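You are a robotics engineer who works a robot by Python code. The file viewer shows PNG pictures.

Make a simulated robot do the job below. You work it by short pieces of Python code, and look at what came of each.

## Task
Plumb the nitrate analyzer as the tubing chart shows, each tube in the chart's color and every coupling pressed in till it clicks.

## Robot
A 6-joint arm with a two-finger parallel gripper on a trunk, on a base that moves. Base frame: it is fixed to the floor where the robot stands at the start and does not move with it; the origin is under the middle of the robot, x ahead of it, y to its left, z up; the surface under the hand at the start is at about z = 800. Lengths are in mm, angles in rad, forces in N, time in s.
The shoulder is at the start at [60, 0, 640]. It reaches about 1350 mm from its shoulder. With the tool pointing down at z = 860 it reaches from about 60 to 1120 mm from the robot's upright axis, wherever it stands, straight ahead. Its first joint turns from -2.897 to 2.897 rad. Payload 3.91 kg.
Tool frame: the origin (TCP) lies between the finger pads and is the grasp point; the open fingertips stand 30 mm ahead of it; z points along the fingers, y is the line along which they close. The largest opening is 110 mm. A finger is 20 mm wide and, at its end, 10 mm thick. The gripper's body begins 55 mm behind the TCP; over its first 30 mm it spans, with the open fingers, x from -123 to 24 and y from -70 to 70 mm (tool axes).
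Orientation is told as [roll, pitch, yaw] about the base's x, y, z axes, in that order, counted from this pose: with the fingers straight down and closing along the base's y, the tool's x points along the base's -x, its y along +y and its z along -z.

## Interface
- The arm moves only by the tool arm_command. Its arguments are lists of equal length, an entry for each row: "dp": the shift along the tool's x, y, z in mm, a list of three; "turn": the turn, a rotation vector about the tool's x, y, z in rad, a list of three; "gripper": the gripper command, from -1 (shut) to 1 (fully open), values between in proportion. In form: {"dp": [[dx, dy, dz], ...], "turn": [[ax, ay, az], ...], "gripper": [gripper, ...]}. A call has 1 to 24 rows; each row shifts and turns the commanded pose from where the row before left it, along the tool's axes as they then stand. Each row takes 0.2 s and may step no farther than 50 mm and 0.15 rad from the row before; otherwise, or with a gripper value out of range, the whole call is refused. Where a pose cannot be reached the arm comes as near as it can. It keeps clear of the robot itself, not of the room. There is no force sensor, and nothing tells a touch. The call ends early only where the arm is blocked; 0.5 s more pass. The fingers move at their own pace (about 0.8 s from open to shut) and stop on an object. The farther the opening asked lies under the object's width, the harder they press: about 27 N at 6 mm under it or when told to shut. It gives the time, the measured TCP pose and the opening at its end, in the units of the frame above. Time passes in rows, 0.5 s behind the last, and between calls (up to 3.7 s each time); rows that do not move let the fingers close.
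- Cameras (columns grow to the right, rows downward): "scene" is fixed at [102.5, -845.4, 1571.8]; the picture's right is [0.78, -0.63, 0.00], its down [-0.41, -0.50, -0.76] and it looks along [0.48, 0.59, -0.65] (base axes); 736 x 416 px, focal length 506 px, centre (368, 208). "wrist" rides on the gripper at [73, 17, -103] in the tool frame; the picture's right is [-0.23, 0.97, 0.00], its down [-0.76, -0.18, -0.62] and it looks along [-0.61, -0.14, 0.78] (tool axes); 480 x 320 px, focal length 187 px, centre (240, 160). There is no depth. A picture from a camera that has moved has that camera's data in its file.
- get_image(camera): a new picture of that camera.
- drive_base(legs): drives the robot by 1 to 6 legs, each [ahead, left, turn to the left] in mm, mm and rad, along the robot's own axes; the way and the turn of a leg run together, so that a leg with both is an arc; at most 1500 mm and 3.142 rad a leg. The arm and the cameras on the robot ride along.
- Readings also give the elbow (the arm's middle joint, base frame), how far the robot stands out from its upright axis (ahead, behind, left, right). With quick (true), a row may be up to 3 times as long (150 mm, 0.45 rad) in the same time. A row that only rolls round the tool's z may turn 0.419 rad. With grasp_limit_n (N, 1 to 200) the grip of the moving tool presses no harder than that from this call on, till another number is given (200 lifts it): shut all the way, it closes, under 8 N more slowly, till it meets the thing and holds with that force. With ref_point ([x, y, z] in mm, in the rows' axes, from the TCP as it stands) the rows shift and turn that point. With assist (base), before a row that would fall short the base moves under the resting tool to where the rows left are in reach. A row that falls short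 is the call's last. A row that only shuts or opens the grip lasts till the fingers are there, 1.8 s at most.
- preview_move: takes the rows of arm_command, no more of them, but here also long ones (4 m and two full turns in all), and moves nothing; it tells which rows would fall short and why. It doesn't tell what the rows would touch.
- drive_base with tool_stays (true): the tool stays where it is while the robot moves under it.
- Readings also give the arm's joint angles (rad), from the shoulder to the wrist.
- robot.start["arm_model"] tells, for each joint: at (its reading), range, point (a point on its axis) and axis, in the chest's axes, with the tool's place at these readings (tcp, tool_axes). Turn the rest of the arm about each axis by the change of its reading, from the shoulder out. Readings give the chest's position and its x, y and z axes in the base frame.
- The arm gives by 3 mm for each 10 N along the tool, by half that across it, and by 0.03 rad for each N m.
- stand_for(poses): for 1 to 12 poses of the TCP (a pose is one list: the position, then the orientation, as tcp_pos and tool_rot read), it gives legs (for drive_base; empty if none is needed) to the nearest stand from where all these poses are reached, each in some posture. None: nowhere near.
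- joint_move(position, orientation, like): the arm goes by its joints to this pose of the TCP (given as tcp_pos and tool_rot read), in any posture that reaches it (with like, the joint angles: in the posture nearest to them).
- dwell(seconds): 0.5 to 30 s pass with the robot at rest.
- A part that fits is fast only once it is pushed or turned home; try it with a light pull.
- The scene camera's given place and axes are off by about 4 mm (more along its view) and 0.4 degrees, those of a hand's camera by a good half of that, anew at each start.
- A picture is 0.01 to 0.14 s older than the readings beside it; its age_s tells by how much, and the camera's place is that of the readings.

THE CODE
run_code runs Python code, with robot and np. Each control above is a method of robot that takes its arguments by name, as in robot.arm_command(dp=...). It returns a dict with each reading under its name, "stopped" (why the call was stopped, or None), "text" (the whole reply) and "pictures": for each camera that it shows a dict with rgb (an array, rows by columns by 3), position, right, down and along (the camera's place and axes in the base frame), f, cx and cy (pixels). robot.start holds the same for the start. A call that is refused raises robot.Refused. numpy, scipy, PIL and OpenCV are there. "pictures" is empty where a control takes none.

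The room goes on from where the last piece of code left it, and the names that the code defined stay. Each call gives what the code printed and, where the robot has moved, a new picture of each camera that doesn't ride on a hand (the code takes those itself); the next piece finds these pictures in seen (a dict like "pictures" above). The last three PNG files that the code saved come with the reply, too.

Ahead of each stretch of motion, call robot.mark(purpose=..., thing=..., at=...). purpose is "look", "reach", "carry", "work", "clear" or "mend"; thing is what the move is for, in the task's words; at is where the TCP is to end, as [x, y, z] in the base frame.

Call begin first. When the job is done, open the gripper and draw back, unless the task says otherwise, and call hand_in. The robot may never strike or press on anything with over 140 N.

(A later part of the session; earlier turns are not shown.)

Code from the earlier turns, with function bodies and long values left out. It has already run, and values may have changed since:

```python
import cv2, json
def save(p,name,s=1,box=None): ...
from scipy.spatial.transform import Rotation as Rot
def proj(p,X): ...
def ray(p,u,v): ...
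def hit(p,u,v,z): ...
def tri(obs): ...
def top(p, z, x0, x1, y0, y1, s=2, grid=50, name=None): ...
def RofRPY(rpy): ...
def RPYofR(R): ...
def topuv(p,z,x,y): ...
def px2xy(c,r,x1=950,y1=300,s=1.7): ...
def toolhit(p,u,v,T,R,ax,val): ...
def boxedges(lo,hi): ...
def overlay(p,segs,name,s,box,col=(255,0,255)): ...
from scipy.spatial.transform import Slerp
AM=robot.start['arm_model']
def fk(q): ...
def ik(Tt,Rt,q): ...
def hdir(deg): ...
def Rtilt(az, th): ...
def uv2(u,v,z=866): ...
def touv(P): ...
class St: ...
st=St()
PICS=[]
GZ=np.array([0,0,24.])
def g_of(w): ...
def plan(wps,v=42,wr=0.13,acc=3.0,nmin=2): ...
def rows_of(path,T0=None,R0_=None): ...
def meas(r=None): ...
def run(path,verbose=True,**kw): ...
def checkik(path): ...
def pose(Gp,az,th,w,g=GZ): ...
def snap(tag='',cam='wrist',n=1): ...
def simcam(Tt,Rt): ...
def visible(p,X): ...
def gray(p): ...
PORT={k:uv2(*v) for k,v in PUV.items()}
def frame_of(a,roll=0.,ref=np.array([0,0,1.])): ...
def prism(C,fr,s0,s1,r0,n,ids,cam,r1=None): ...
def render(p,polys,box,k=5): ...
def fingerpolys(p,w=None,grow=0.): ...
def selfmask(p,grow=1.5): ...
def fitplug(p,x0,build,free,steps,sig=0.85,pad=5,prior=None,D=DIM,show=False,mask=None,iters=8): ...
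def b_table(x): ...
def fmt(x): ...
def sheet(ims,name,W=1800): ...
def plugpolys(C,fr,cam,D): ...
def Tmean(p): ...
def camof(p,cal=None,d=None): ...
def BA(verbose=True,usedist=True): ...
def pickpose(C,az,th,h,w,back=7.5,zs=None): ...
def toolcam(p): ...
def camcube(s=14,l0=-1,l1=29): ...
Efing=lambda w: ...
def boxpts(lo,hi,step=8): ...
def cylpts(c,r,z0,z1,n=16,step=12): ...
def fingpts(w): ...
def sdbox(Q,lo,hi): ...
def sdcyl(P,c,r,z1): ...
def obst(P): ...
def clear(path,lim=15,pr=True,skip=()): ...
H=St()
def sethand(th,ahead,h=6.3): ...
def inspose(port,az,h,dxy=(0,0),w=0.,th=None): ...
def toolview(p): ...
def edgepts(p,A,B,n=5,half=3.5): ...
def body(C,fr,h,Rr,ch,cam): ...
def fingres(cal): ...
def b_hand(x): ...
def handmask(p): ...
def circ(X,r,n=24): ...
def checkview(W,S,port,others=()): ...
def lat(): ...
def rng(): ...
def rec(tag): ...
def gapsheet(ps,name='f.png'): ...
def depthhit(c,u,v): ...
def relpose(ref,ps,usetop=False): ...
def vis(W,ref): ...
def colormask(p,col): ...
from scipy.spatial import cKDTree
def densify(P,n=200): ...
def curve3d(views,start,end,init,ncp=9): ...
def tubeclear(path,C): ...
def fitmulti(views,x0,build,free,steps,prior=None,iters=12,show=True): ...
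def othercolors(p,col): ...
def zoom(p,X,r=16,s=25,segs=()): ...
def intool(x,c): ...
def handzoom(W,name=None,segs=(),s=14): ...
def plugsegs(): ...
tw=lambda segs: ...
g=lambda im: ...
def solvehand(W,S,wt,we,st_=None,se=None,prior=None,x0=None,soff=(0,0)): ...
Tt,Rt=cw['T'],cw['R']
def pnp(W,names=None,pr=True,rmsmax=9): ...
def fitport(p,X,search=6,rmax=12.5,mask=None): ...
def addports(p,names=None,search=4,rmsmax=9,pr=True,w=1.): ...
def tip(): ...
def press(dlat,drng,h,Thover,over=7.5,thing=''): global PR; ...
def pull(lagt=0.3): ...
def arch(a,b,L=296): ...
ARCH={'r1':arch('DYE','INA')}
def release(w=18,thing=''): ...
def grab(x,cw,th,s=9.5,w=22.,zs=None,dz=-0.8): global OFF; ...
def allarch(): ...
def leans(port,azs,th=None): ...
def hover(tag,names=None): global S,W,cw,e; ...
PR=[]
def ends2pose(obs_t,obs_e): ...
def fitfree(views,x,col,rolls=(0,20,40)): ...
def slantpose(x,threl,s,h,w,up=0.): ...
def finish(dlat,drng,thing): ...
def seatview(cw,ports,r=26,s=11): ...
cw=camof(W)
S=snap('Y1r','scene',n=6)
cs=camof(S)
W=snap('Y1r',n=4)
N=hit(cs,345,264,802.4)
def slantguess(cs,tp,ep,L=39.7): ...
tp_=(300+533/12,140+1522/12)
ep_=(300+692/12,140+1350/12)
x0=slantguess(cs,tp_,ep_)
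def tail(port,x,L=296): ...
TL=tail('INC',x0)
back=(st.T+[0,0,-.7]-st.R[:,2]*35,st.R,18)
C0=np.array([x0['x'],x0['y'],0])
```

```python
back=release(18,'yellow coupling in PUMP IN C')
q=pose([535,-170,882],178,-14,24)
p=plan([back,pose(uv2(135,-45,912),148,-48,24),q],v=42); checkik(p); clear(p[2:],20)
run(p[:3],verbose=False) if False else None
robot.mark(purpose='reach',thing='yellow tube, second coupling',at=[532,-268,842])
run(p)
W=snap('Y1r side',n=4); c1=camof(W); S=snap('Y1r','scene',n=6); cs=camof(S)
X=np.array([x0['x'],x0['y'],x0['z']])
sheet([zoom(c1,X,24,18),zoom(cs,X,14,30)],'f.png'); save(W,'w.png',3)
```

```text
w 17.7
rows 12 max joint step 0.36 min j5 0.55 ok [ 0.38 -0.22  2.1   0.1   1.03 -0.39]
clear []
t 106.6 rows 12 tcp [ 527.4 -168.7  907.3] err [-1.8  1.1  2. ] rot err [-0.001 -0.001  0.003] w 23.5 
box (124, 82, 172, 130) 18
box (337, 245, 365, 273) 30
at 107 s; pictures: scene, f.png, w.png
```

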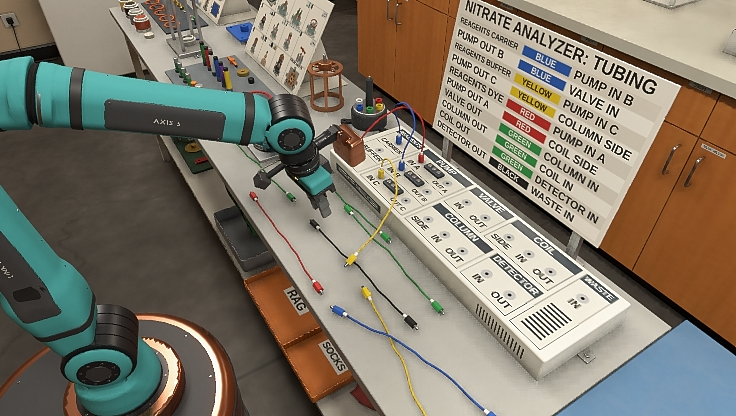

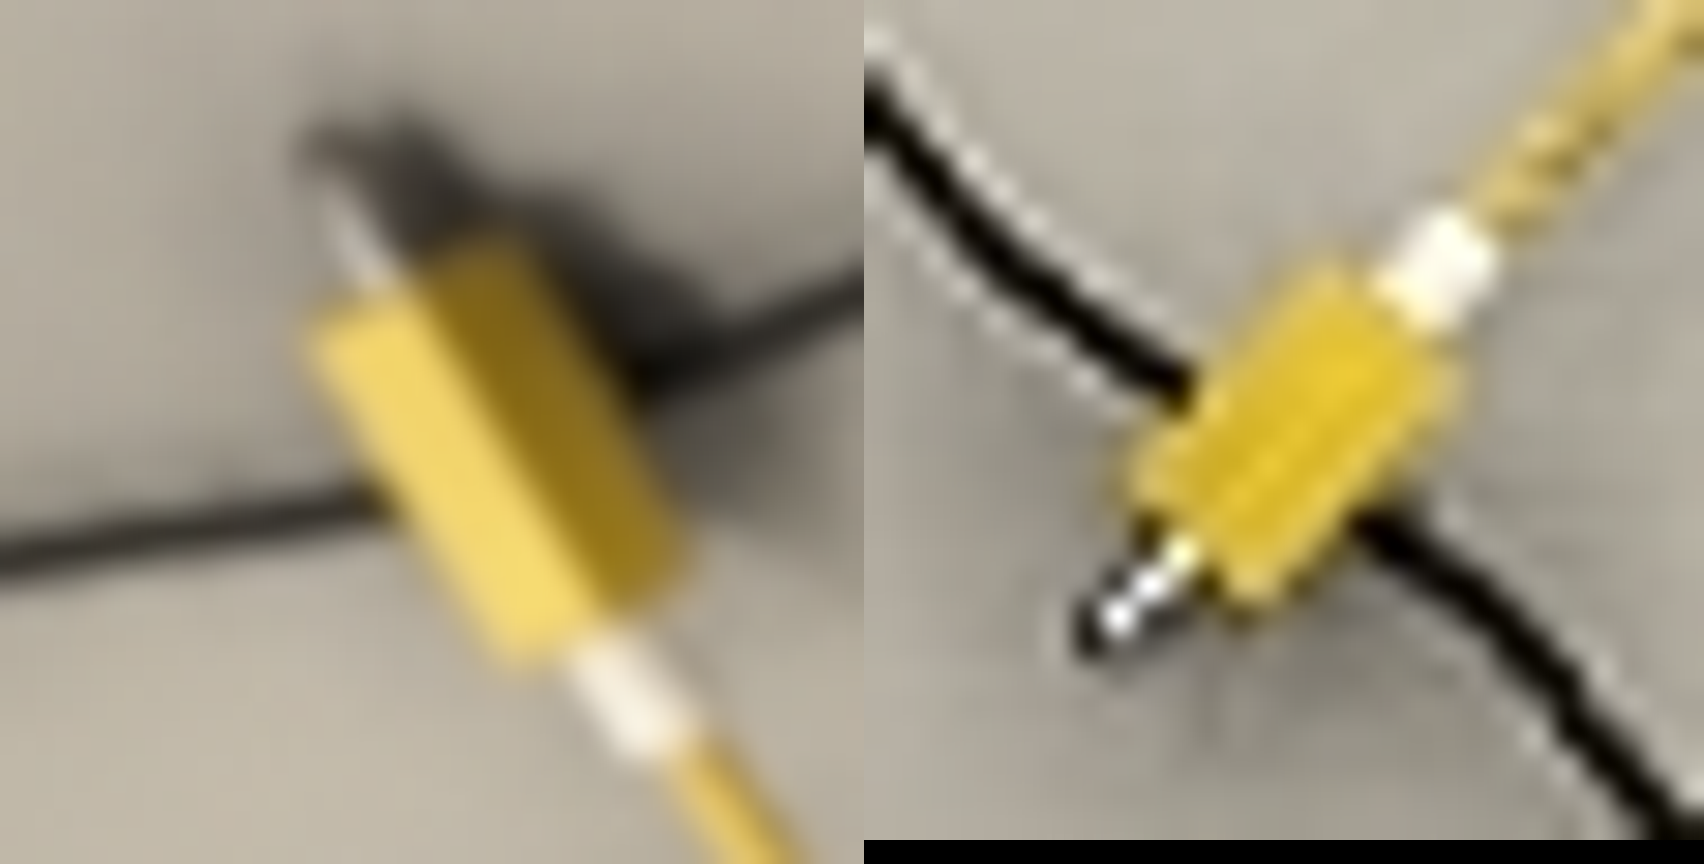

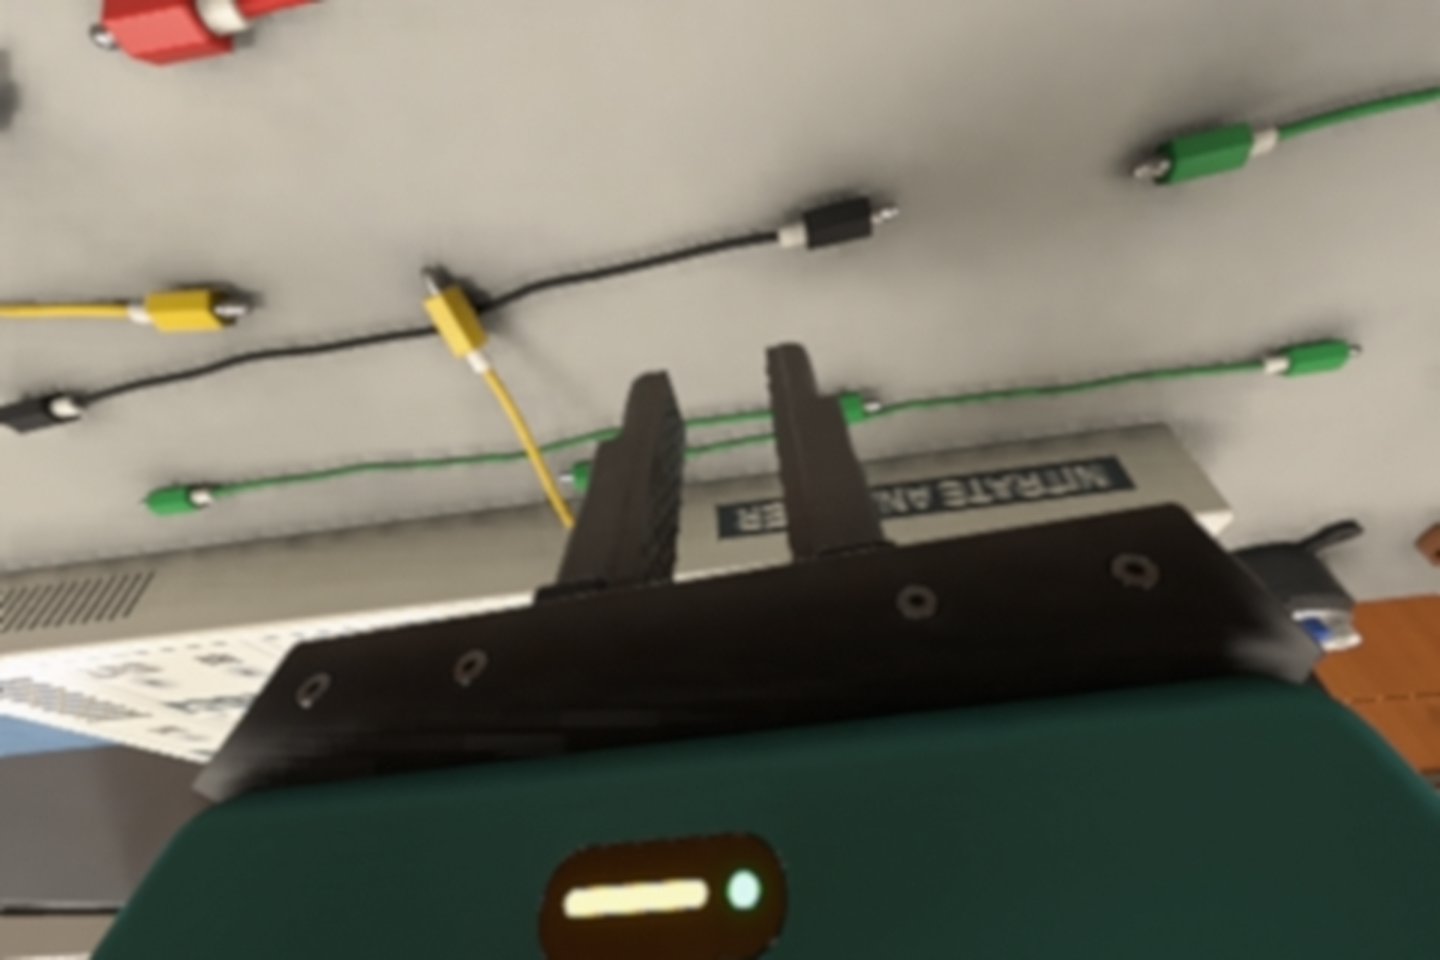

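```python
x=ends2pose([(c1,124+340/18,82+140/18),(cs,337+(1098-864)/30,245+640/30)],[(c1,124+670/18,82+742/18),(cs,337+(1468-864)/30,245+238/30)])
def darkmask(p,thr=70): return cv2.dilate((p['rgb'].astype(float).max(2)<thr).astype(np.uint8),np.ones((2,2),np.uint8))>0
xs=fitfree([c1,cs],x,'yellow')
leans('BUFFER',[100,108,115,122,130,140,150])
```

```text
ends [ 516.9 -267.   802.4] [ 551.5 -264.3  817.8] len 37.9 [[-0.2, -0.5], [0.1, -0.2], [-0.3, -0.7], [0.2, -0.3]] {'x': 534.35, 'y': -265.63, 'z': 810.16, 'az': 184.45, 'el': -23.84, 'roll': 0.0}
{'x': 533.56, 'y': -266.72, 'z': 811.84, 'az': 186.34, 'el': -19.76, 'roll': 16.66, 'rms': [22.68, 31.97], 'sd': [0.21, 0.15, 0.21, 0.63, 0.89, 1.42]}
{'x': 533.72, 'y': -266.69, 'z': 811.61, 'az': 186.39, 'el': -20.69, 'roll': 15.17, 'rms': [22.59, 32.8], 'sd': [0.22, 0.16, 0.21, 0.67, 0.9, 1.37]}
{'x': 534.42, 'y': -266.15, 'z': 810.77, 'az': 185.49, 'el': -24.68, 'roll': 65.12, 'rms': [23.76, 32.83], 'sd': [0.22, 0.17, 0.25, 0.67, 0.97, 1.7]}
100 j [-1.12  1.38  2.03] [] tube (33.9, 'fingers')
108 j [-1.18  1.26  1.99] [] tube (30.9, 'fingers')
115 j [-1.23  1.15  1.96] [] tube (27.6, 'fingers')
122 j [-1.28  1.03  1.93] [] tube (23.5, 'fingers')
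130 j [-1.35  0.9   1.9 ] [(9.0, 'fingers', 'plugs')] tube (18.0, 'fingers')
140 j [-1.44  0.72  1.87] [(1.1, 'fingers', 'plugs')] tube (10.2, 'fingers')
150 j [-1.54  0.53  1.85] [(-3.2, 'fingers', 'plugs')] tube (2.3, 'fingers')
at 107 s; pictures: f.png
```

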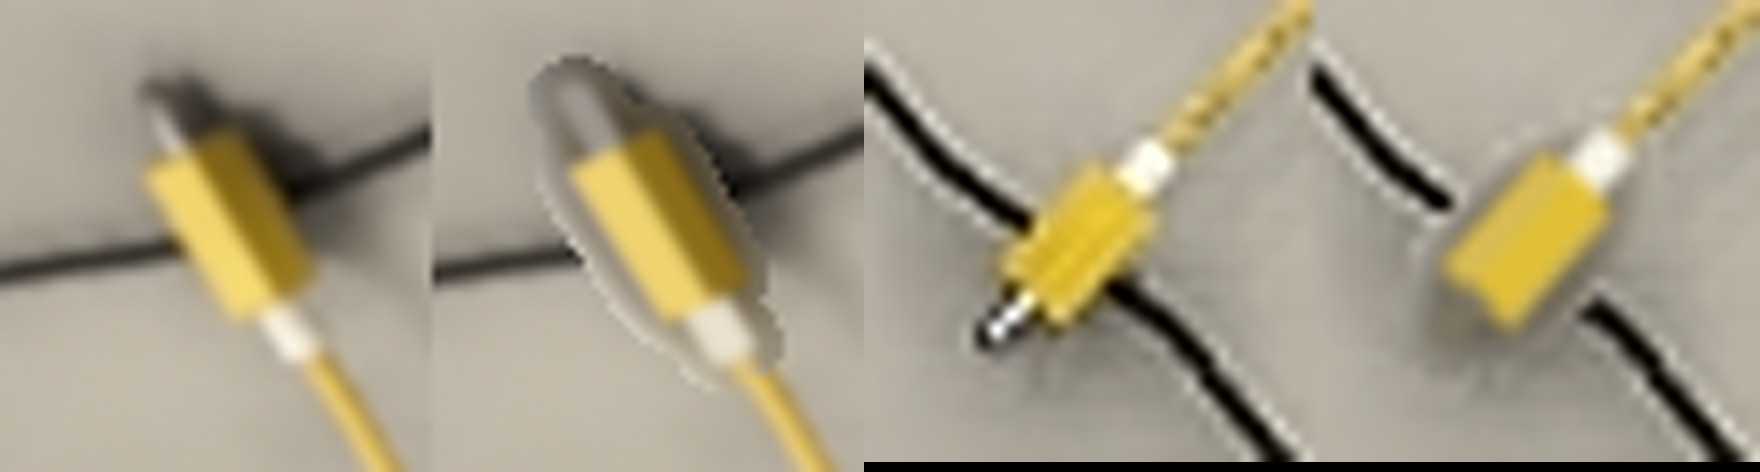

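```python
def axis2(ca,a0,a1,cb,b0,b1):
    n1=np.cross(ray(ca,*a0),ray(ca,*a1)); n2=np.cross(ray(cb,*b0),ray(cb,*b1)); a=np.cross(n1,n2); a/=np.linalg.norm(a)
    if a[2]>0: a=-a
    return np.degrees(np.arctan2(a[1],a[0]))%360,np.degrees(np.arcsin(a[2]))
wpx=lambda u,v:(124+u/18,82+v/18); spx=lambda u,v:(337+(u-864)/30,245+v/30)
for wa in [(wpx(412,283),wpx(608,618)),(wpx(350,150),wpx(670,742)),(wpx(405,280),wpx(760,860))]:
    for sb in [(spx(1105,628),spx(1450,258)),(spx(1105,628),spx(1690,15))]:
        print(np.round(axis2(c1,*wa,cs,*sb),1))
def fitfree2(views,x,col,rolls=(0,20,40),thr=95):
    vs=[]
    for c in views:
        im=c['rgb'].astype(float); dark=(im.max(2)<thr)&(colormask(c,col)<0.03) if col!='black' else np.zeros(im.shape[:2],bool)
        oc=othercolors(c,col)|dark
        vs.append((c,.85,3,selfmask(c)|oc,1) if c['cam']=='wrist' else (c,.4,2,oc,1))
    out=[]
    for r in rolls:
        y_=fitmulti(vs,dict(x,roll=float(r)),b_table,['x','y','z','az','el','roll'],[.3,.3,.4,1.5,1.5,5],iters=8); print(fmt(y_)); out.append(y_)
    y_=min(out,key=lambda q:q['rms'][0]); sheet(y_['img'],'f.png'); return y_
xs=fitfree2([c1,cs],x,'yellow')
```

```text
[185.2 -21.7]
[184.8 -21.1]
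[183.9 -23.7]
[183.5 -23. ]
[185.9 -20.6]
[185.5 -20. ]
{'x': 533.55, 'y': -266.7, 'z': 811.88, 'az': 186.48, 'el': -19.52, 'roll': 16.67, 'rms': [17.77, 25.75], 'sd': [0.17, 0.13, 0.18, 0.5, 0.71, 1.43]}
{'x': 533.61, 'y': -266.66, 'z': 811.74, 'az': 186.16, 'el': -19.86, 'roll': 15.82, 'rms': [18.12, 25.52], 'sd': [0.18, 0.13, 0.19, 0.53, 0.82, 1.51]}
{'x': 533.86, 'y': -266.46, 'z': 811.31, 'az': 185.81, 'el': -21.53, 'roll': 72.17, 'rms': [20.22, 25.58], 'sd': [0.2, 0.16, 0.2, 0.63, 0.87, 1.66]}
at 107 s; pictures: f.png
```

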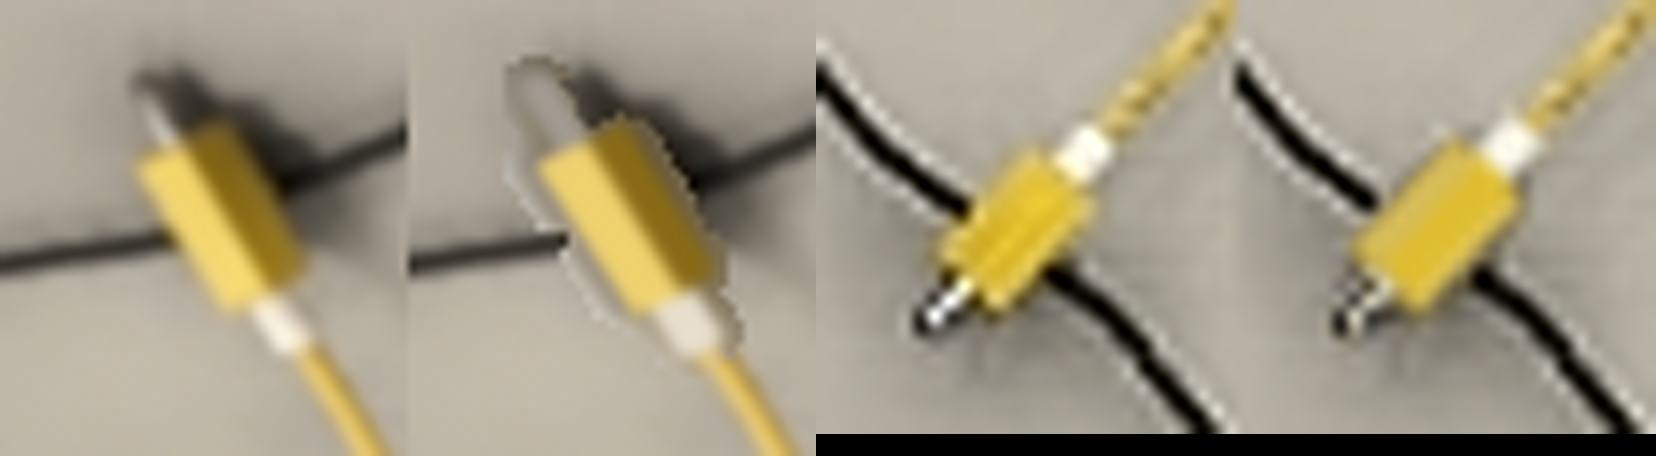

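```python
xs=dict(x=533.7,y=-266.5,z=811.2,az=185.5,el=-20.7,roll=16.)
def trace(c,col,C0,rad=5,thr=0.05):
    m=colormask(c,col); m=np.where(selfmask(c),0,m) if c['cam']=='wrist' else m
    uv=proj(c,C0); ys,xs_=np.nonzero(m>thr); P=np.c_[xs_+.5,ys+.5]; d,i=cKDTree(uv).query(P); k=(d<rad)&(i>1)&(i<len(uv)-2); return P[k]
Cc,fr,_=b_table(xs); TL=densify(tail('INC',xs),200)
sp=np.array([(990,280),(1030,230),(1080,255),(1120,350),(1145,480),(1160,590),(1140,700),(1090,820),(1000,975),(930,1085),(860,1180),(780,1265),(710,1335)])/12+[300,140]
wp=np.array([(492,378),(510,410),(530,450),(550,490),(568,522)])/3
Wprev=[p_ for p_ in PICS if p_['tag']=='Y1r' and p_['cam']=='wrist'][-1]
wq=np.array([(10,373),(110,393),(220,425),(330,468),(440,517),(570,568),(720,565),(742,525),(740,475)])/3
TL=curve3d([(cs,sp),(c1,wp),(camof(Wprev),wq)],PORT['INC']+[0,0,31],Cc-fr[0]*19.7,TL); print(TL[::30].round())
OFF=np.array([-1.5,1.2,1.5])
for thr in (24,26,28):
    q=slantpose(xs,thr,10,5.5,25); print(thr,tubeclear([q],TL[:-25]),clear([q],15,pr=False))
    leans('BUFFER',[115,122])
```

```text
len 291.0 rms 0.3
[[ 719. -139.  891.]
 [ 720. -153.  918.]
 [ 712. -179.  926.]
 [ 700. -205.  921.]
 [ 686. -227.  908.]
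 [ 670. -245.  893.]
 [ 649. -251.  873.]
 [ 628. -256.  854.]
 [ 605. -261.  838.]
 [ 579. -263.  825.]]
24 (2.0, 'copper', 0) [(9.6, ('fingers', 'table'), 0)]
115 j [-1.3   1.18  2.02] [] tube (27.5, 'fingers')
122 j [-1.37  1.06  2.  ] [] tube (23.4, 'fingers')
26 (0.5, 'copper', 0) [(9.6, ('fingers', 'table'), 0)]
115 j [-1.27  1.16  1.99] [] tube (27.5, 'fingers')
122 j [-1.33  1.05  1.97] [] tube (23.5, 'fingers')
28 (0.9, 'copper', 0) [(9.6, ('fingers', 'table'), 0), (12.5, ('copper', 'analyzer'), 0)]
115 j [-1.23  1.15  1.96] [] tube (27.5, 'fingers')
122 j [-1.28  1.04  1.93] [] tube (23.4, 'fingers')
at 107 s; pictures: none, as the robot has not moved
```

```python
q1=slantpose(xs,25,10,5.5,25,up=42); q0=slantpose(xs,25,10,5.5,25)
p=plan([(q1[0]+[0,12,6],q1[1],25),(0.5*(q1[0]+q0[0]),q0[1],25),q0],v=24,wr=0.1); checkik(p); clear(p,12); print([tubeclear([k],TL[:-25])[0] for k in p])
robot.mark(purpose='reach',thing='yellow tube, second coupling',at=q0[0].round().tolist()); run(p)
W=snap('Y1r at',n=4); S=snap('Y1r at','scene',n=4); cs=camof(S); cw=camof(W); Tt,Rt=cw['T'],cw['R']
sheet([handzoom(W,None,plugsegs(),11),zoom(cs,Tt+Rt@H.c,14,30,tw(plugsegs()))],'f.png'); print(intool(xs,cw))
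```

```text
Traceback (most recent call last):
  File "code87", line 2, in <module>
    p=plan([(q1[0]+[0,12,6],q1[1],25),(0.5*(q1[0]+q0[0]),q0[1],25),q0],v=24,wr=0.1); checkik(p); clear(p,12); print([tubeclear([k],TL[:-25])[0] for k in p])
                                                                                     ~~~~~~~^^^
  File "code7", line 53, in checkik
    qn=ik(Tk,Rk,q); mx=max(mx,np.abs(qn-q).max()); q=qn; j5=min(j5,q[5])
  File "code6", line 19, in ik
    p,Rm,pts,axs=fk(q)
                 ~~^^^
  File "code6", line 13, in fk
    Ri=Rot.from_rotvec(a*(q[i]-q0[i])).as_matrix()
                               ~~^^^
IndexError: tuple index out of range
at 107 s; pictures: none, as the robot has not moved
```

```python
q0=np.array(AM['at']); print(fk(st.q)[0].round(1),meas()[0])
def slantcheck(xs,tag):
    global W,S,cs,cw,Tt,Rt
    W=snap(tag,n=4); S=snap(tag,'scene',n=4); cs=camof(S); cw=camof(W); Tt,Rt=cw['T'],cw['R']
    sheet([handzoom(W,None,plugsegs(),11),zoom(cs,Tt+Rt@H.c,14,30,tw(plugsegs()))],'f.png'); print({k:round(float(v),2) for k,v in intool(xs,cw).items()})
qa=slantpose(xs,25,10,5.5,25,up=42); qb=slantpose(xs,25,10,5.5,25)
p=plan([(qa[0]+[0,12,6],qa[1],25),(0.5*(qa[0]+qb[0]),qb[1],25),qb],v=24,wr=0.1); checkik(p); clear(p,12); tcs=[tubeclear([k],TL[:-25])[0] for k in p]; print(tcs)
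if min(tcs[:-3])>5:
    robot.mark(purpose='reach',thing='yellow tube, second coupling',at=qb[0].round().tolist()); run(p); slantcheck(xs,'Y1r at')
```

```text
[ 525.9 -167.8  908.6] [ 527.4 -168.7  907.3]
rows 9 max joint step 0.07 min j5 1.05 ok [ 0.49 -0.    2.01 -0.04  1.2  -0.57]
clear [(9.6, ('fingers', 'table'), 8)]
[89.0, 79.2, 64.1, 47.6, 32.7, 21.8, 8.3, 2.0, 1.6]
t 109.6 rows 9 tcp [ 538.7 -266.5  837.6] err [-0.1  0.9 -1.2] rot err [ 0.    -0.001  0.003] w 24.7 
box (337, 245, 365, 273) 30
{'s': 10.26, 'h': 7.88, 'y': 0.77, 'th': 24.94, 'yaw': 0.16}
at 110 s; pictures: scene, f.png
```

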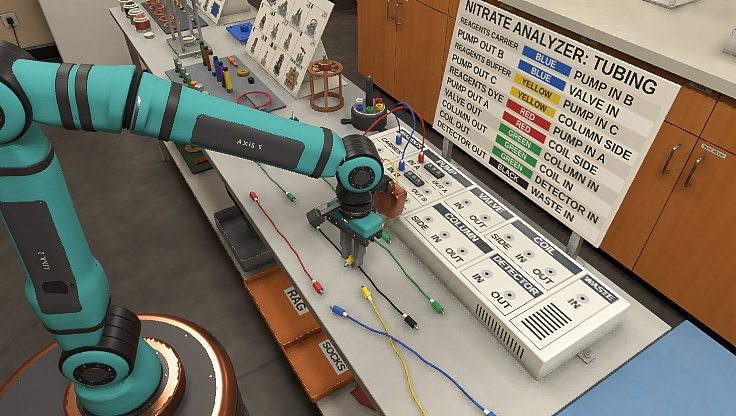

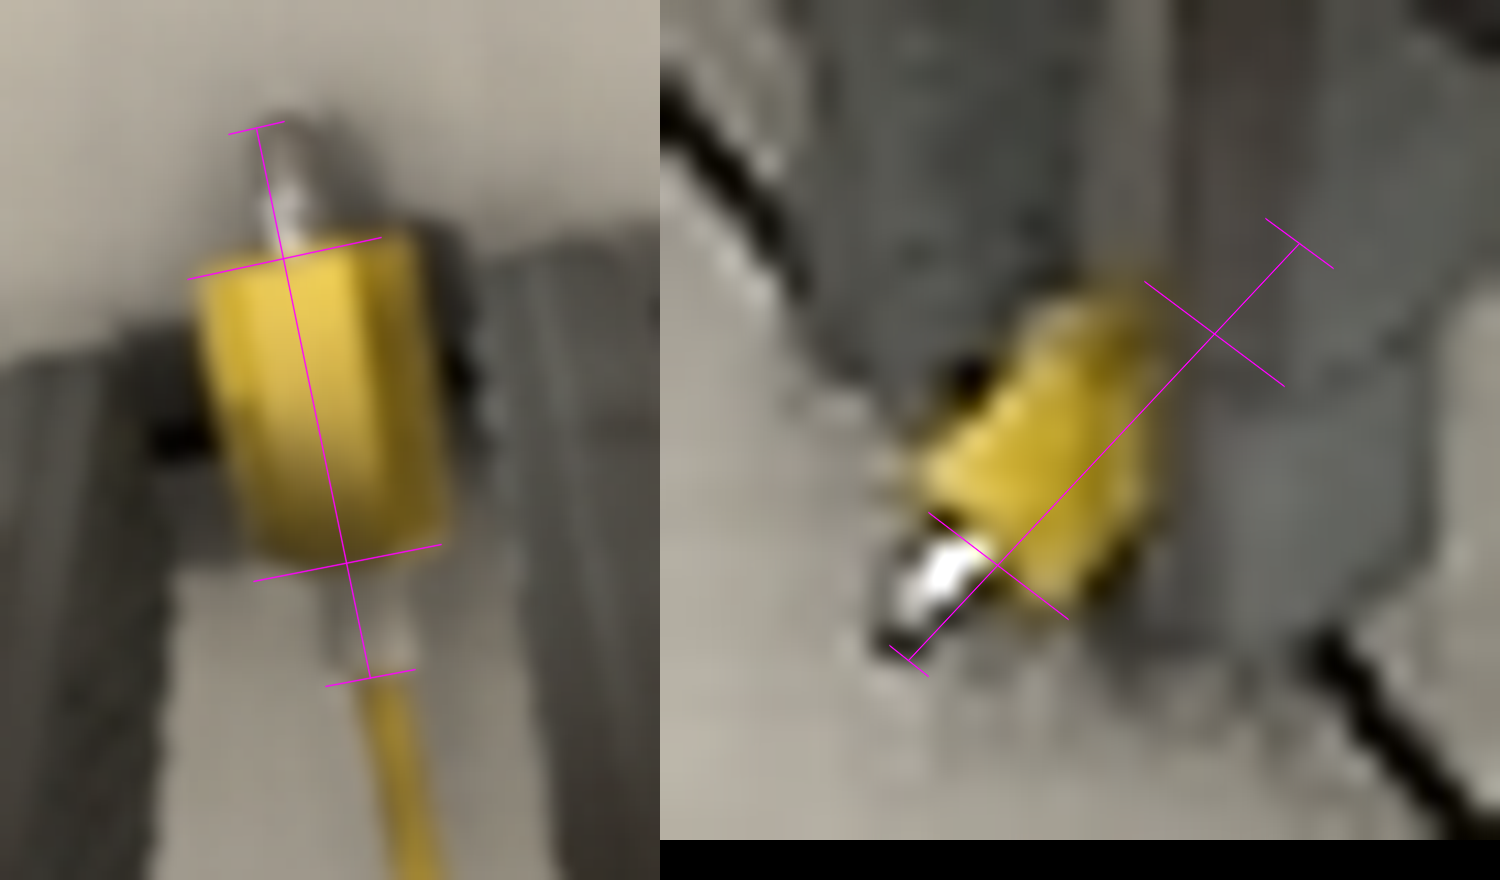

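```python
def closeon(dy=0.,ds=0.,dh=0.):
    global W,S,cs,cw,Tt,Rt
    T1=st.T+st.R@(np.array([0,dy,0])+ds*H.a-dh*H.dn)
    run([(T1,st.R,0.),(T1,st.R,0.)],verbose=False); W=snap('closed',n=4); S=snap('closed','scene',n=4); cs=camof(S); cw=camof(W); Tt,Rt=cw['T'],cw['R']; print('width',W['w'])
    sheet([handzoom(W,None,plugsegs(),11),zoom(cs,Tt+Rt@H.c,14,30,tw(plugsegs()))],'f.png')
sethand(25,10.3,7.5); closeon(dy=1.0)
```

```text
width 13.6
box (336, 245, 364, 273) 30
at 110 s; pictures: scene, f.png
```

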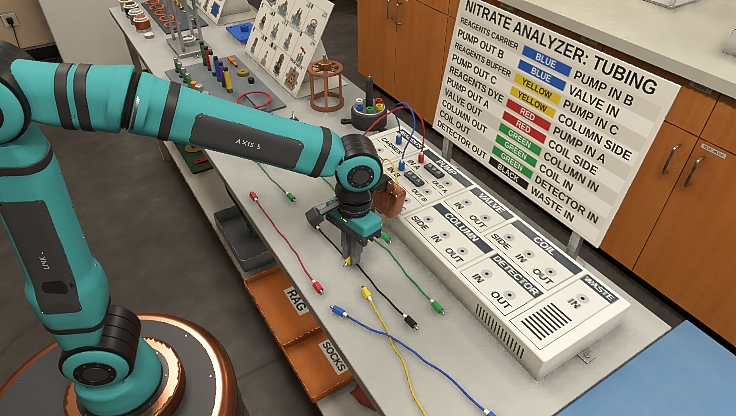

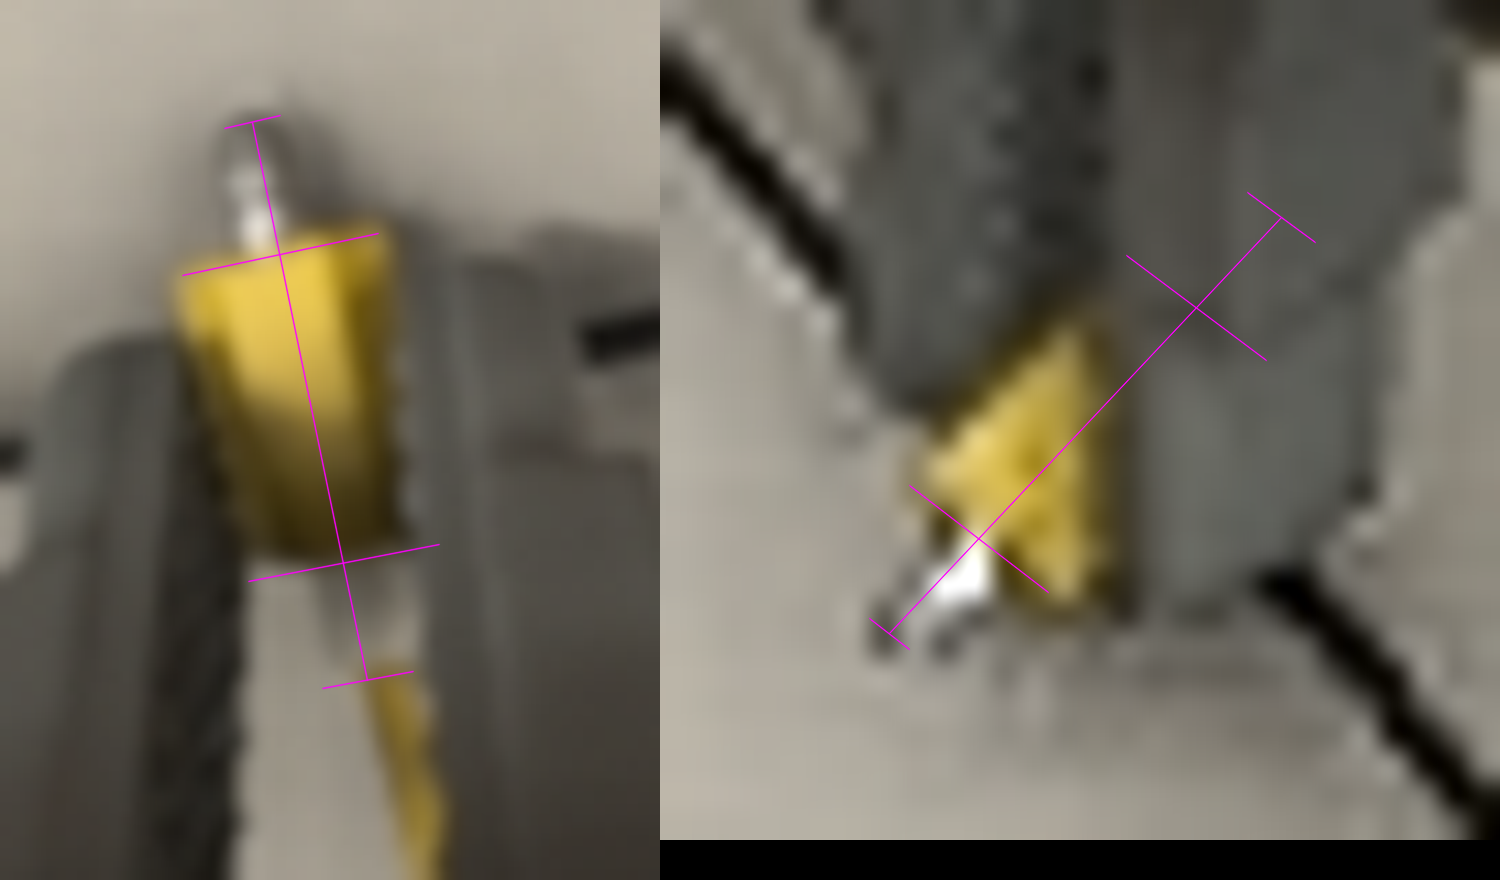

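```python
sethand(24.5,10.5,6.7); H.y=.6; H.port='BUFFER'; OFF=np.array([-1.6,2.2,0.9]); az=118
G=st.T+st.R@GZ
wps=[pose(G+[3,6,50],180,0,0),pose(uv2(205,-90,925),156,-25,0),pose(uv2(75,-35,975),129,-50,0),pose(uv2(28,50,982),119,-62,0),inspose('BUFFER',az,62,dxy=(-3,8)),inspose('BUFFER',az,24),inspose('BUFFER',az,10)]
p=plan(wps,v=36); checkik(p); c_=clear(p[3:],20); tc=tubeclear(p,allarch()); print(tc)
tp_=np.array([k[0]+k[1]@tip() for k in p]); print('tip to arches',cKDTree(allarch()).query(tp_)[0].min().round())
if tc[0]>12 and all(c[0]>8 for c in c_):
    robot.mark(purpose='carry',thing='yellow tube to REAGENTS BUFFER',at=p[-1][0].round().tolist()); run(p); hover('BUFFER')
```

```text
rows 20 max joint step 0.30 min j5 0.81 ok [-0.21  0.17  1.92 -1.31  1.13  1.96]
clear [(17.4, ('fingers', 'plugs'), 16)]
(23.9, 'fingers', 15)
tip to arches 34.0
t 115.3 rows 20 tcp [775.6 -29.6 901.6] err [-1.8  2.7 -1.3] rot err [0.001 0.    0.004] w 13.5 
no ports
lat 0.32 rng -0.89 z 7.59 off [-1.8  3.  -1.5]
tip-port [-0.14  0.94  7.59] axis [-0.     0.001 -1.   ]
at 115 s; pictures: scene, f.png
```

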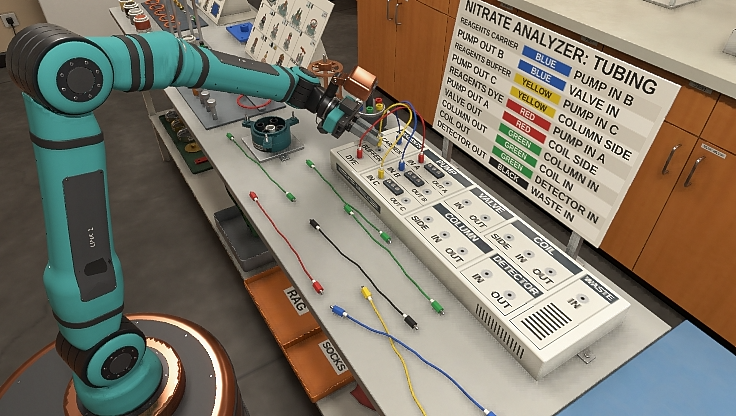

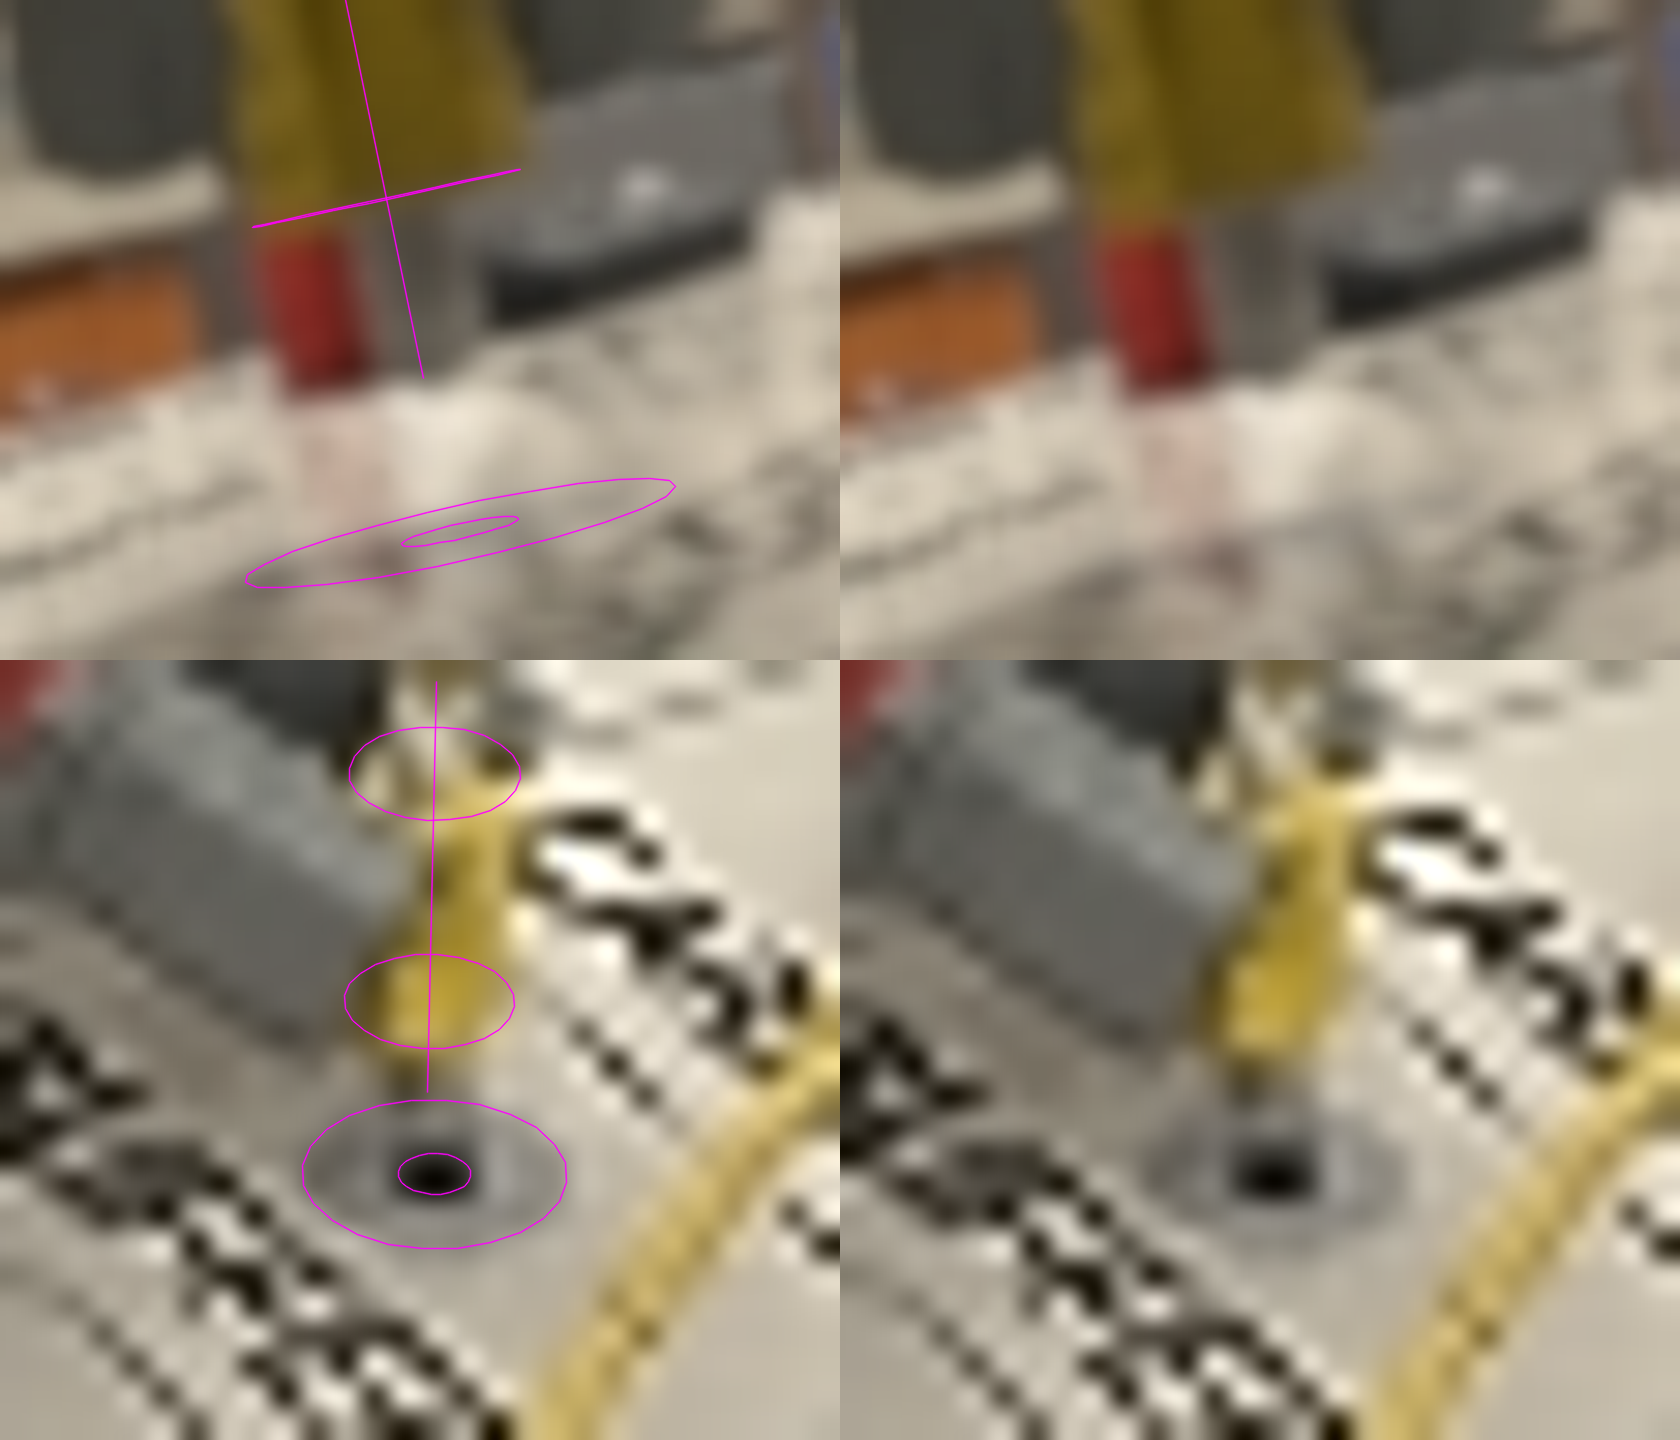

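```python
def finish2(thing,dlat=None,drng=None,over=8.2,lagt=0.2):
    """uses the hover's cw and the present hand model; squares the plug up on the way down"""
    global PR
    e_=cw['T']+cw['R']@tip()-PORT[H.port]; h=e_[2]; el,er=e_@lat(),e_@rng()
    if dlat is None: dlat=-el-0.2*np.sign(el)*(abs(el)>0.4)
    if drng is None: drng=-er-0.25*np.sign(er)*(abs(er)>0.4)
    azn=np.degrees(np.arctan2(-rng()[1],-rng()[0])); Rn=Rtilt(azn,H.th-90)
    if np.degrees(Rot.from_matrix(Rn@st.R.T).magnitude())<0.3: Rn=st.R
    print('e lat %.2f rng %.2f h %.2f -> %.2f %.2f'%(el,er,h,dlat,drng),'az %.1f'%azn)
    sh=st.R@tip()-Rn@tip(); T1=st.T+sh+dlat*lat()+drng*rng(); Th=cw['T']+sh; offz=(cw['T']-st.T)[2]; tot=h+8.9+over-offz; PR=[]
    robot.mark(purpose='work',thing='press home '+thing,at=(Th-[0,0,h+8.9]).round().tolist())
    zs=[min(1.5,h*.3),max(h-1.0,2.)]; n=int(np.ceil((tot-zs[-1])/4.)); zs+=list(np.linspace(zs[-1],tot,n+1)[1:])+[tot]
    run([(T1-[0,0,z],Rn,0.) for z in zs],verbose=False); W1=rec('press')
    tp=(Tmean(W1)+W1['R']@tip()-PORT[H.port])[2]
    H.zseat=0.5*(Th[2]-h-8.9)+0.5*(Tmean(W1)[2]+0.45)
    if tp<-7.3: pull(lagt)
    else: gapsheet(PR)
print(rng(),hdir(118-180))
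sethand(22.3,10.5,6.8); finish2('yellow coupling in REAGENTS BUFFER')
```

```text
[ 0.469 -0.883  0.   ] [ 0.469 -0.883  0.   ]
e lat 0.31 rng -2.16 h 7.88 -> -0.31 2.41 az 118.0
press cmd z 875.6 lag 8.72 lat -0.03 rng -4.36 pitch -0.0134 tip [ 0.12  0.16 -8.02] w 13.5
pull cmd z 884.0 lag -0.10 lat 0.14 rng -4.43 pitch 0.0026 tip [-0.2   0.65 -8.76] w 13.5
at 118 s; pictures: scene, f.png
```

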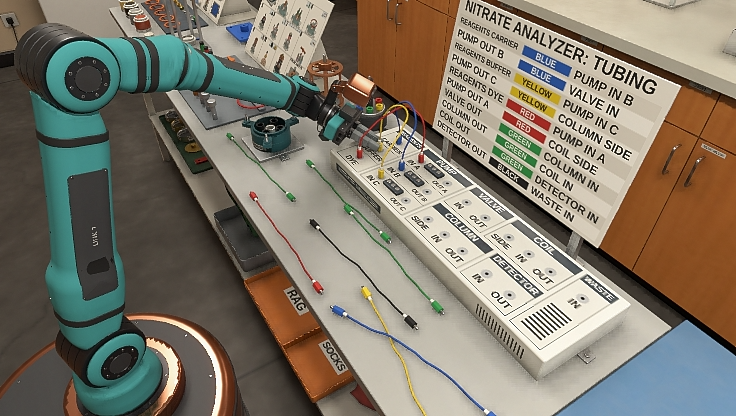

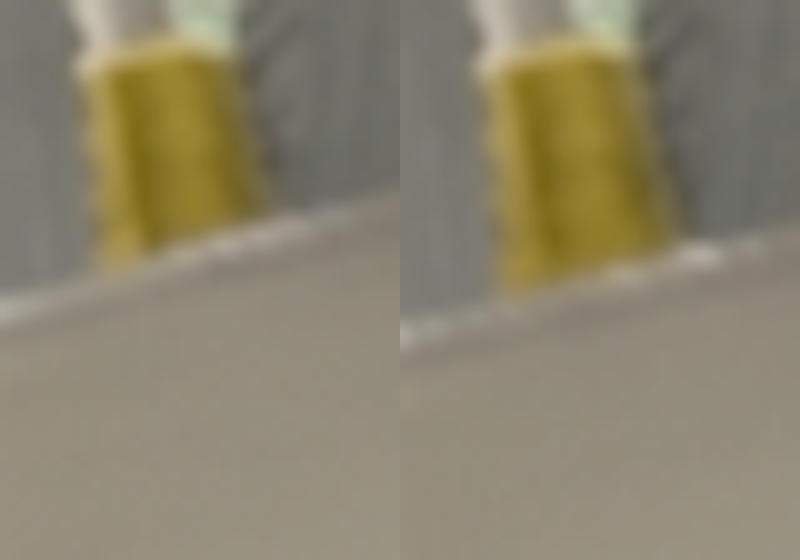

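```python
T1=st.T+[0,0,1.8]; run([(T1,st.R,0.)],verbose=False); rec('pull'); 
S=snap('b','scene',n=6); cs=camof(S)
sheet([zoom(cs,PORT[k]+[0,0,12],14,30,circ(PORT[k]+[0,0,22],7.3)+circ(PORT[k],7.3)) for k in ('BUFFER','INC')],'f.png')
```

```text
pull cmd z 885.8 lag -1.25 lat 0.51 rng -3.89 pitch 0.0056 tip [ 0.47  0.52 -8.18] w 13.5
box (365, 132, 393, 160) 30
box (367, 159, 395, 187) 30
at 118 s; pictures: scene, f.png
```

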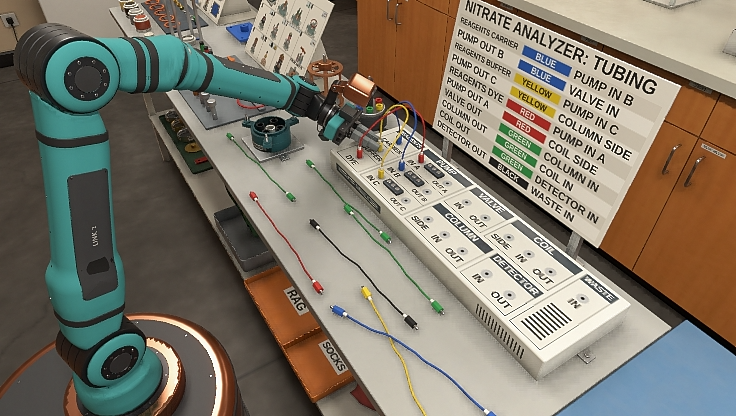

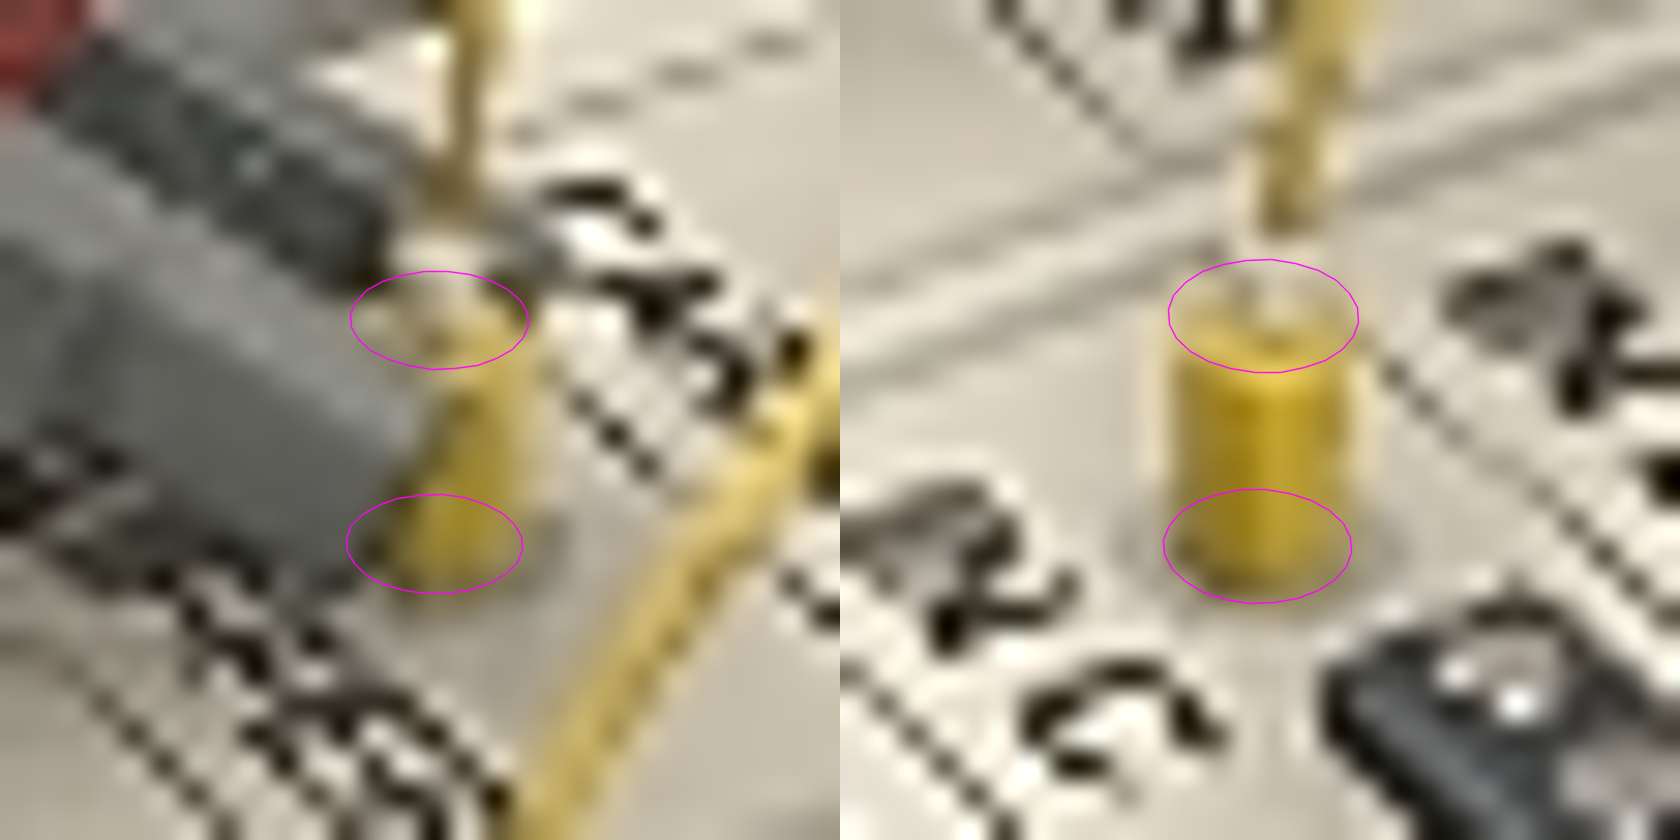

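```python
ARCH['y1']=arch('INC','BUFFER')
Hs=dict(vars(H)); 
def qfor(Tt_,Rt_):
    az_=np.degrees(np.arctan2(Rt_[1,0],Rt_[0,0]))%360; G_=Tt_+Rt_@GZ
    q=np.array([0.45,0.2,0,1.7,0,1.3,-0.5]); q=ik(*pose(G_,az_,0,0)[:2],ik(*pose(G_,170,0,0)[:2],q))
    Ra=Rtilt(az_,0)
    for s_ in np.linspace(0,1,7)[1:]:
        Rk=Slerp([0,1],Rot.from_matrix([Ra,Rt_]))(s_).as_matrix(); q=ik(G_-Rk@GZ,Rk,q)
    return q
def table(port,thr,azs,s=9.5,h=6.4):
    sethand(thr,s,h); out=[]
    for az in azs:
        q=inspose(port,az,-9); qq=qfor(q[0],q[1]); c=clear([q],99,pr=False,skip=[('fingers','analyzer')])[0]; t=tubeclear([q],allarch())
        out.append('%d: j%.2f/%.1f %s-%s %.0f t%.0f'%(az,qq[5],qq[4],c[1][0][:3],c[1][1][:3],c[0],t[0]))
    print(port,thr,' | '.join(out))
for port in ('KSIDE','OUTA'):
    for thr in (26,29,32): table(port,thr,[130,150,163,173,185,200,220])
for k,v in Hs.items():
    if not k.startswith('_'): setattr(H,k,v)
```

```text
KSIDE 26 130: j0.37/-1.7 cam-ana -15 t107 | 150: j-0.09/-0.5 cam-ana -12 t177 | 163: j0.31/1.7 cam-ana -10 t223 | 173: j0.50/1.6 cam-ana -9 t248 | 185: j0.73/1.4 cam-ana -10 t265 | 200: j1.00/1.3 cam-ana -11 t286 | 220: j1.33/1.2 cam-ana -15 t290
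KSIDE 29 130: j0.36/-1.5 cam-ana -5 t112 | 150: j0.04/1.7 cam-ana -4 t179 | 163: j0.30/1.5 cam-ana -2 t224 | 173: j0.49/1.4 cam-ana -2 t248 | 185: j0.72/1.3 cam-ana -2 t264 | 200: j0.98/1.2 cam-ana -4 t285 | 220: j1.32/1.1 cam-ana -5 t290
KSIDE 32 130: j0.36/-1.3 cam-ana 4 t117 | 150: j0.08/0.5 cam-ana 4 t181 | 163: j0.30/1.2 cam-ana 6 t225 | 173: j0.49/1.3 cam-ana 6 t248 | 185: j0.71/1.2 cam-ana 6 t264 | 200: j0.98/1.2 cam-ana 5 t284 | 220: j1.31/1.1 cam-ana 4 t290
OUTA 26 130: j0.64/-1.5 cam-ana -15 t3 | 150: j0.26/-1.9 cam-ana -13 t9 | 163: j-0.11/-0.3 cam-ana -11 t22 | 173: j0.26/1.9 cam-ana -10 t43 | 185: j0.48/1.6 cam-ana -11 t62 | 200: j0.76/1.5 cam-ana -12 t84 | 220: j1.11/1.3 cam-ana -15 t85
OUTA 29 130: j0.62/-1.4 cam-ana -5 t3 | 150: j0.23/-1.6 cam-ana -5 t10 | 163: j-0.04/-0.8 cam-ana -4 t23 | 173: j0.23/1.6 cam-ana -2 t43 | 185: j0.47/1.5 cam-ana -4 t61 | 200: j0.75/1.4 cam-ana -4 t82 | 220: j1.10/1.2 cam-ana -5 t85
OUTA 32 130: j0.61/-1.3 fin-blo -0 t3 | 150: j0.23/-1.3 fin-blo -0 t13 | 163: j0.05/0.6 fin-blo 2 t24 | 173: j0.23/1.3 fin-blo 4 t44 | 185: j0.46/1.3 fin-blo 4 t60 | 200: j0.74/1.3 cam-ana 4 t81 | 220: j1.08/1.2 cam-ana 4 t85
at 118 s; pictures: none, as the robot has not moved
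```

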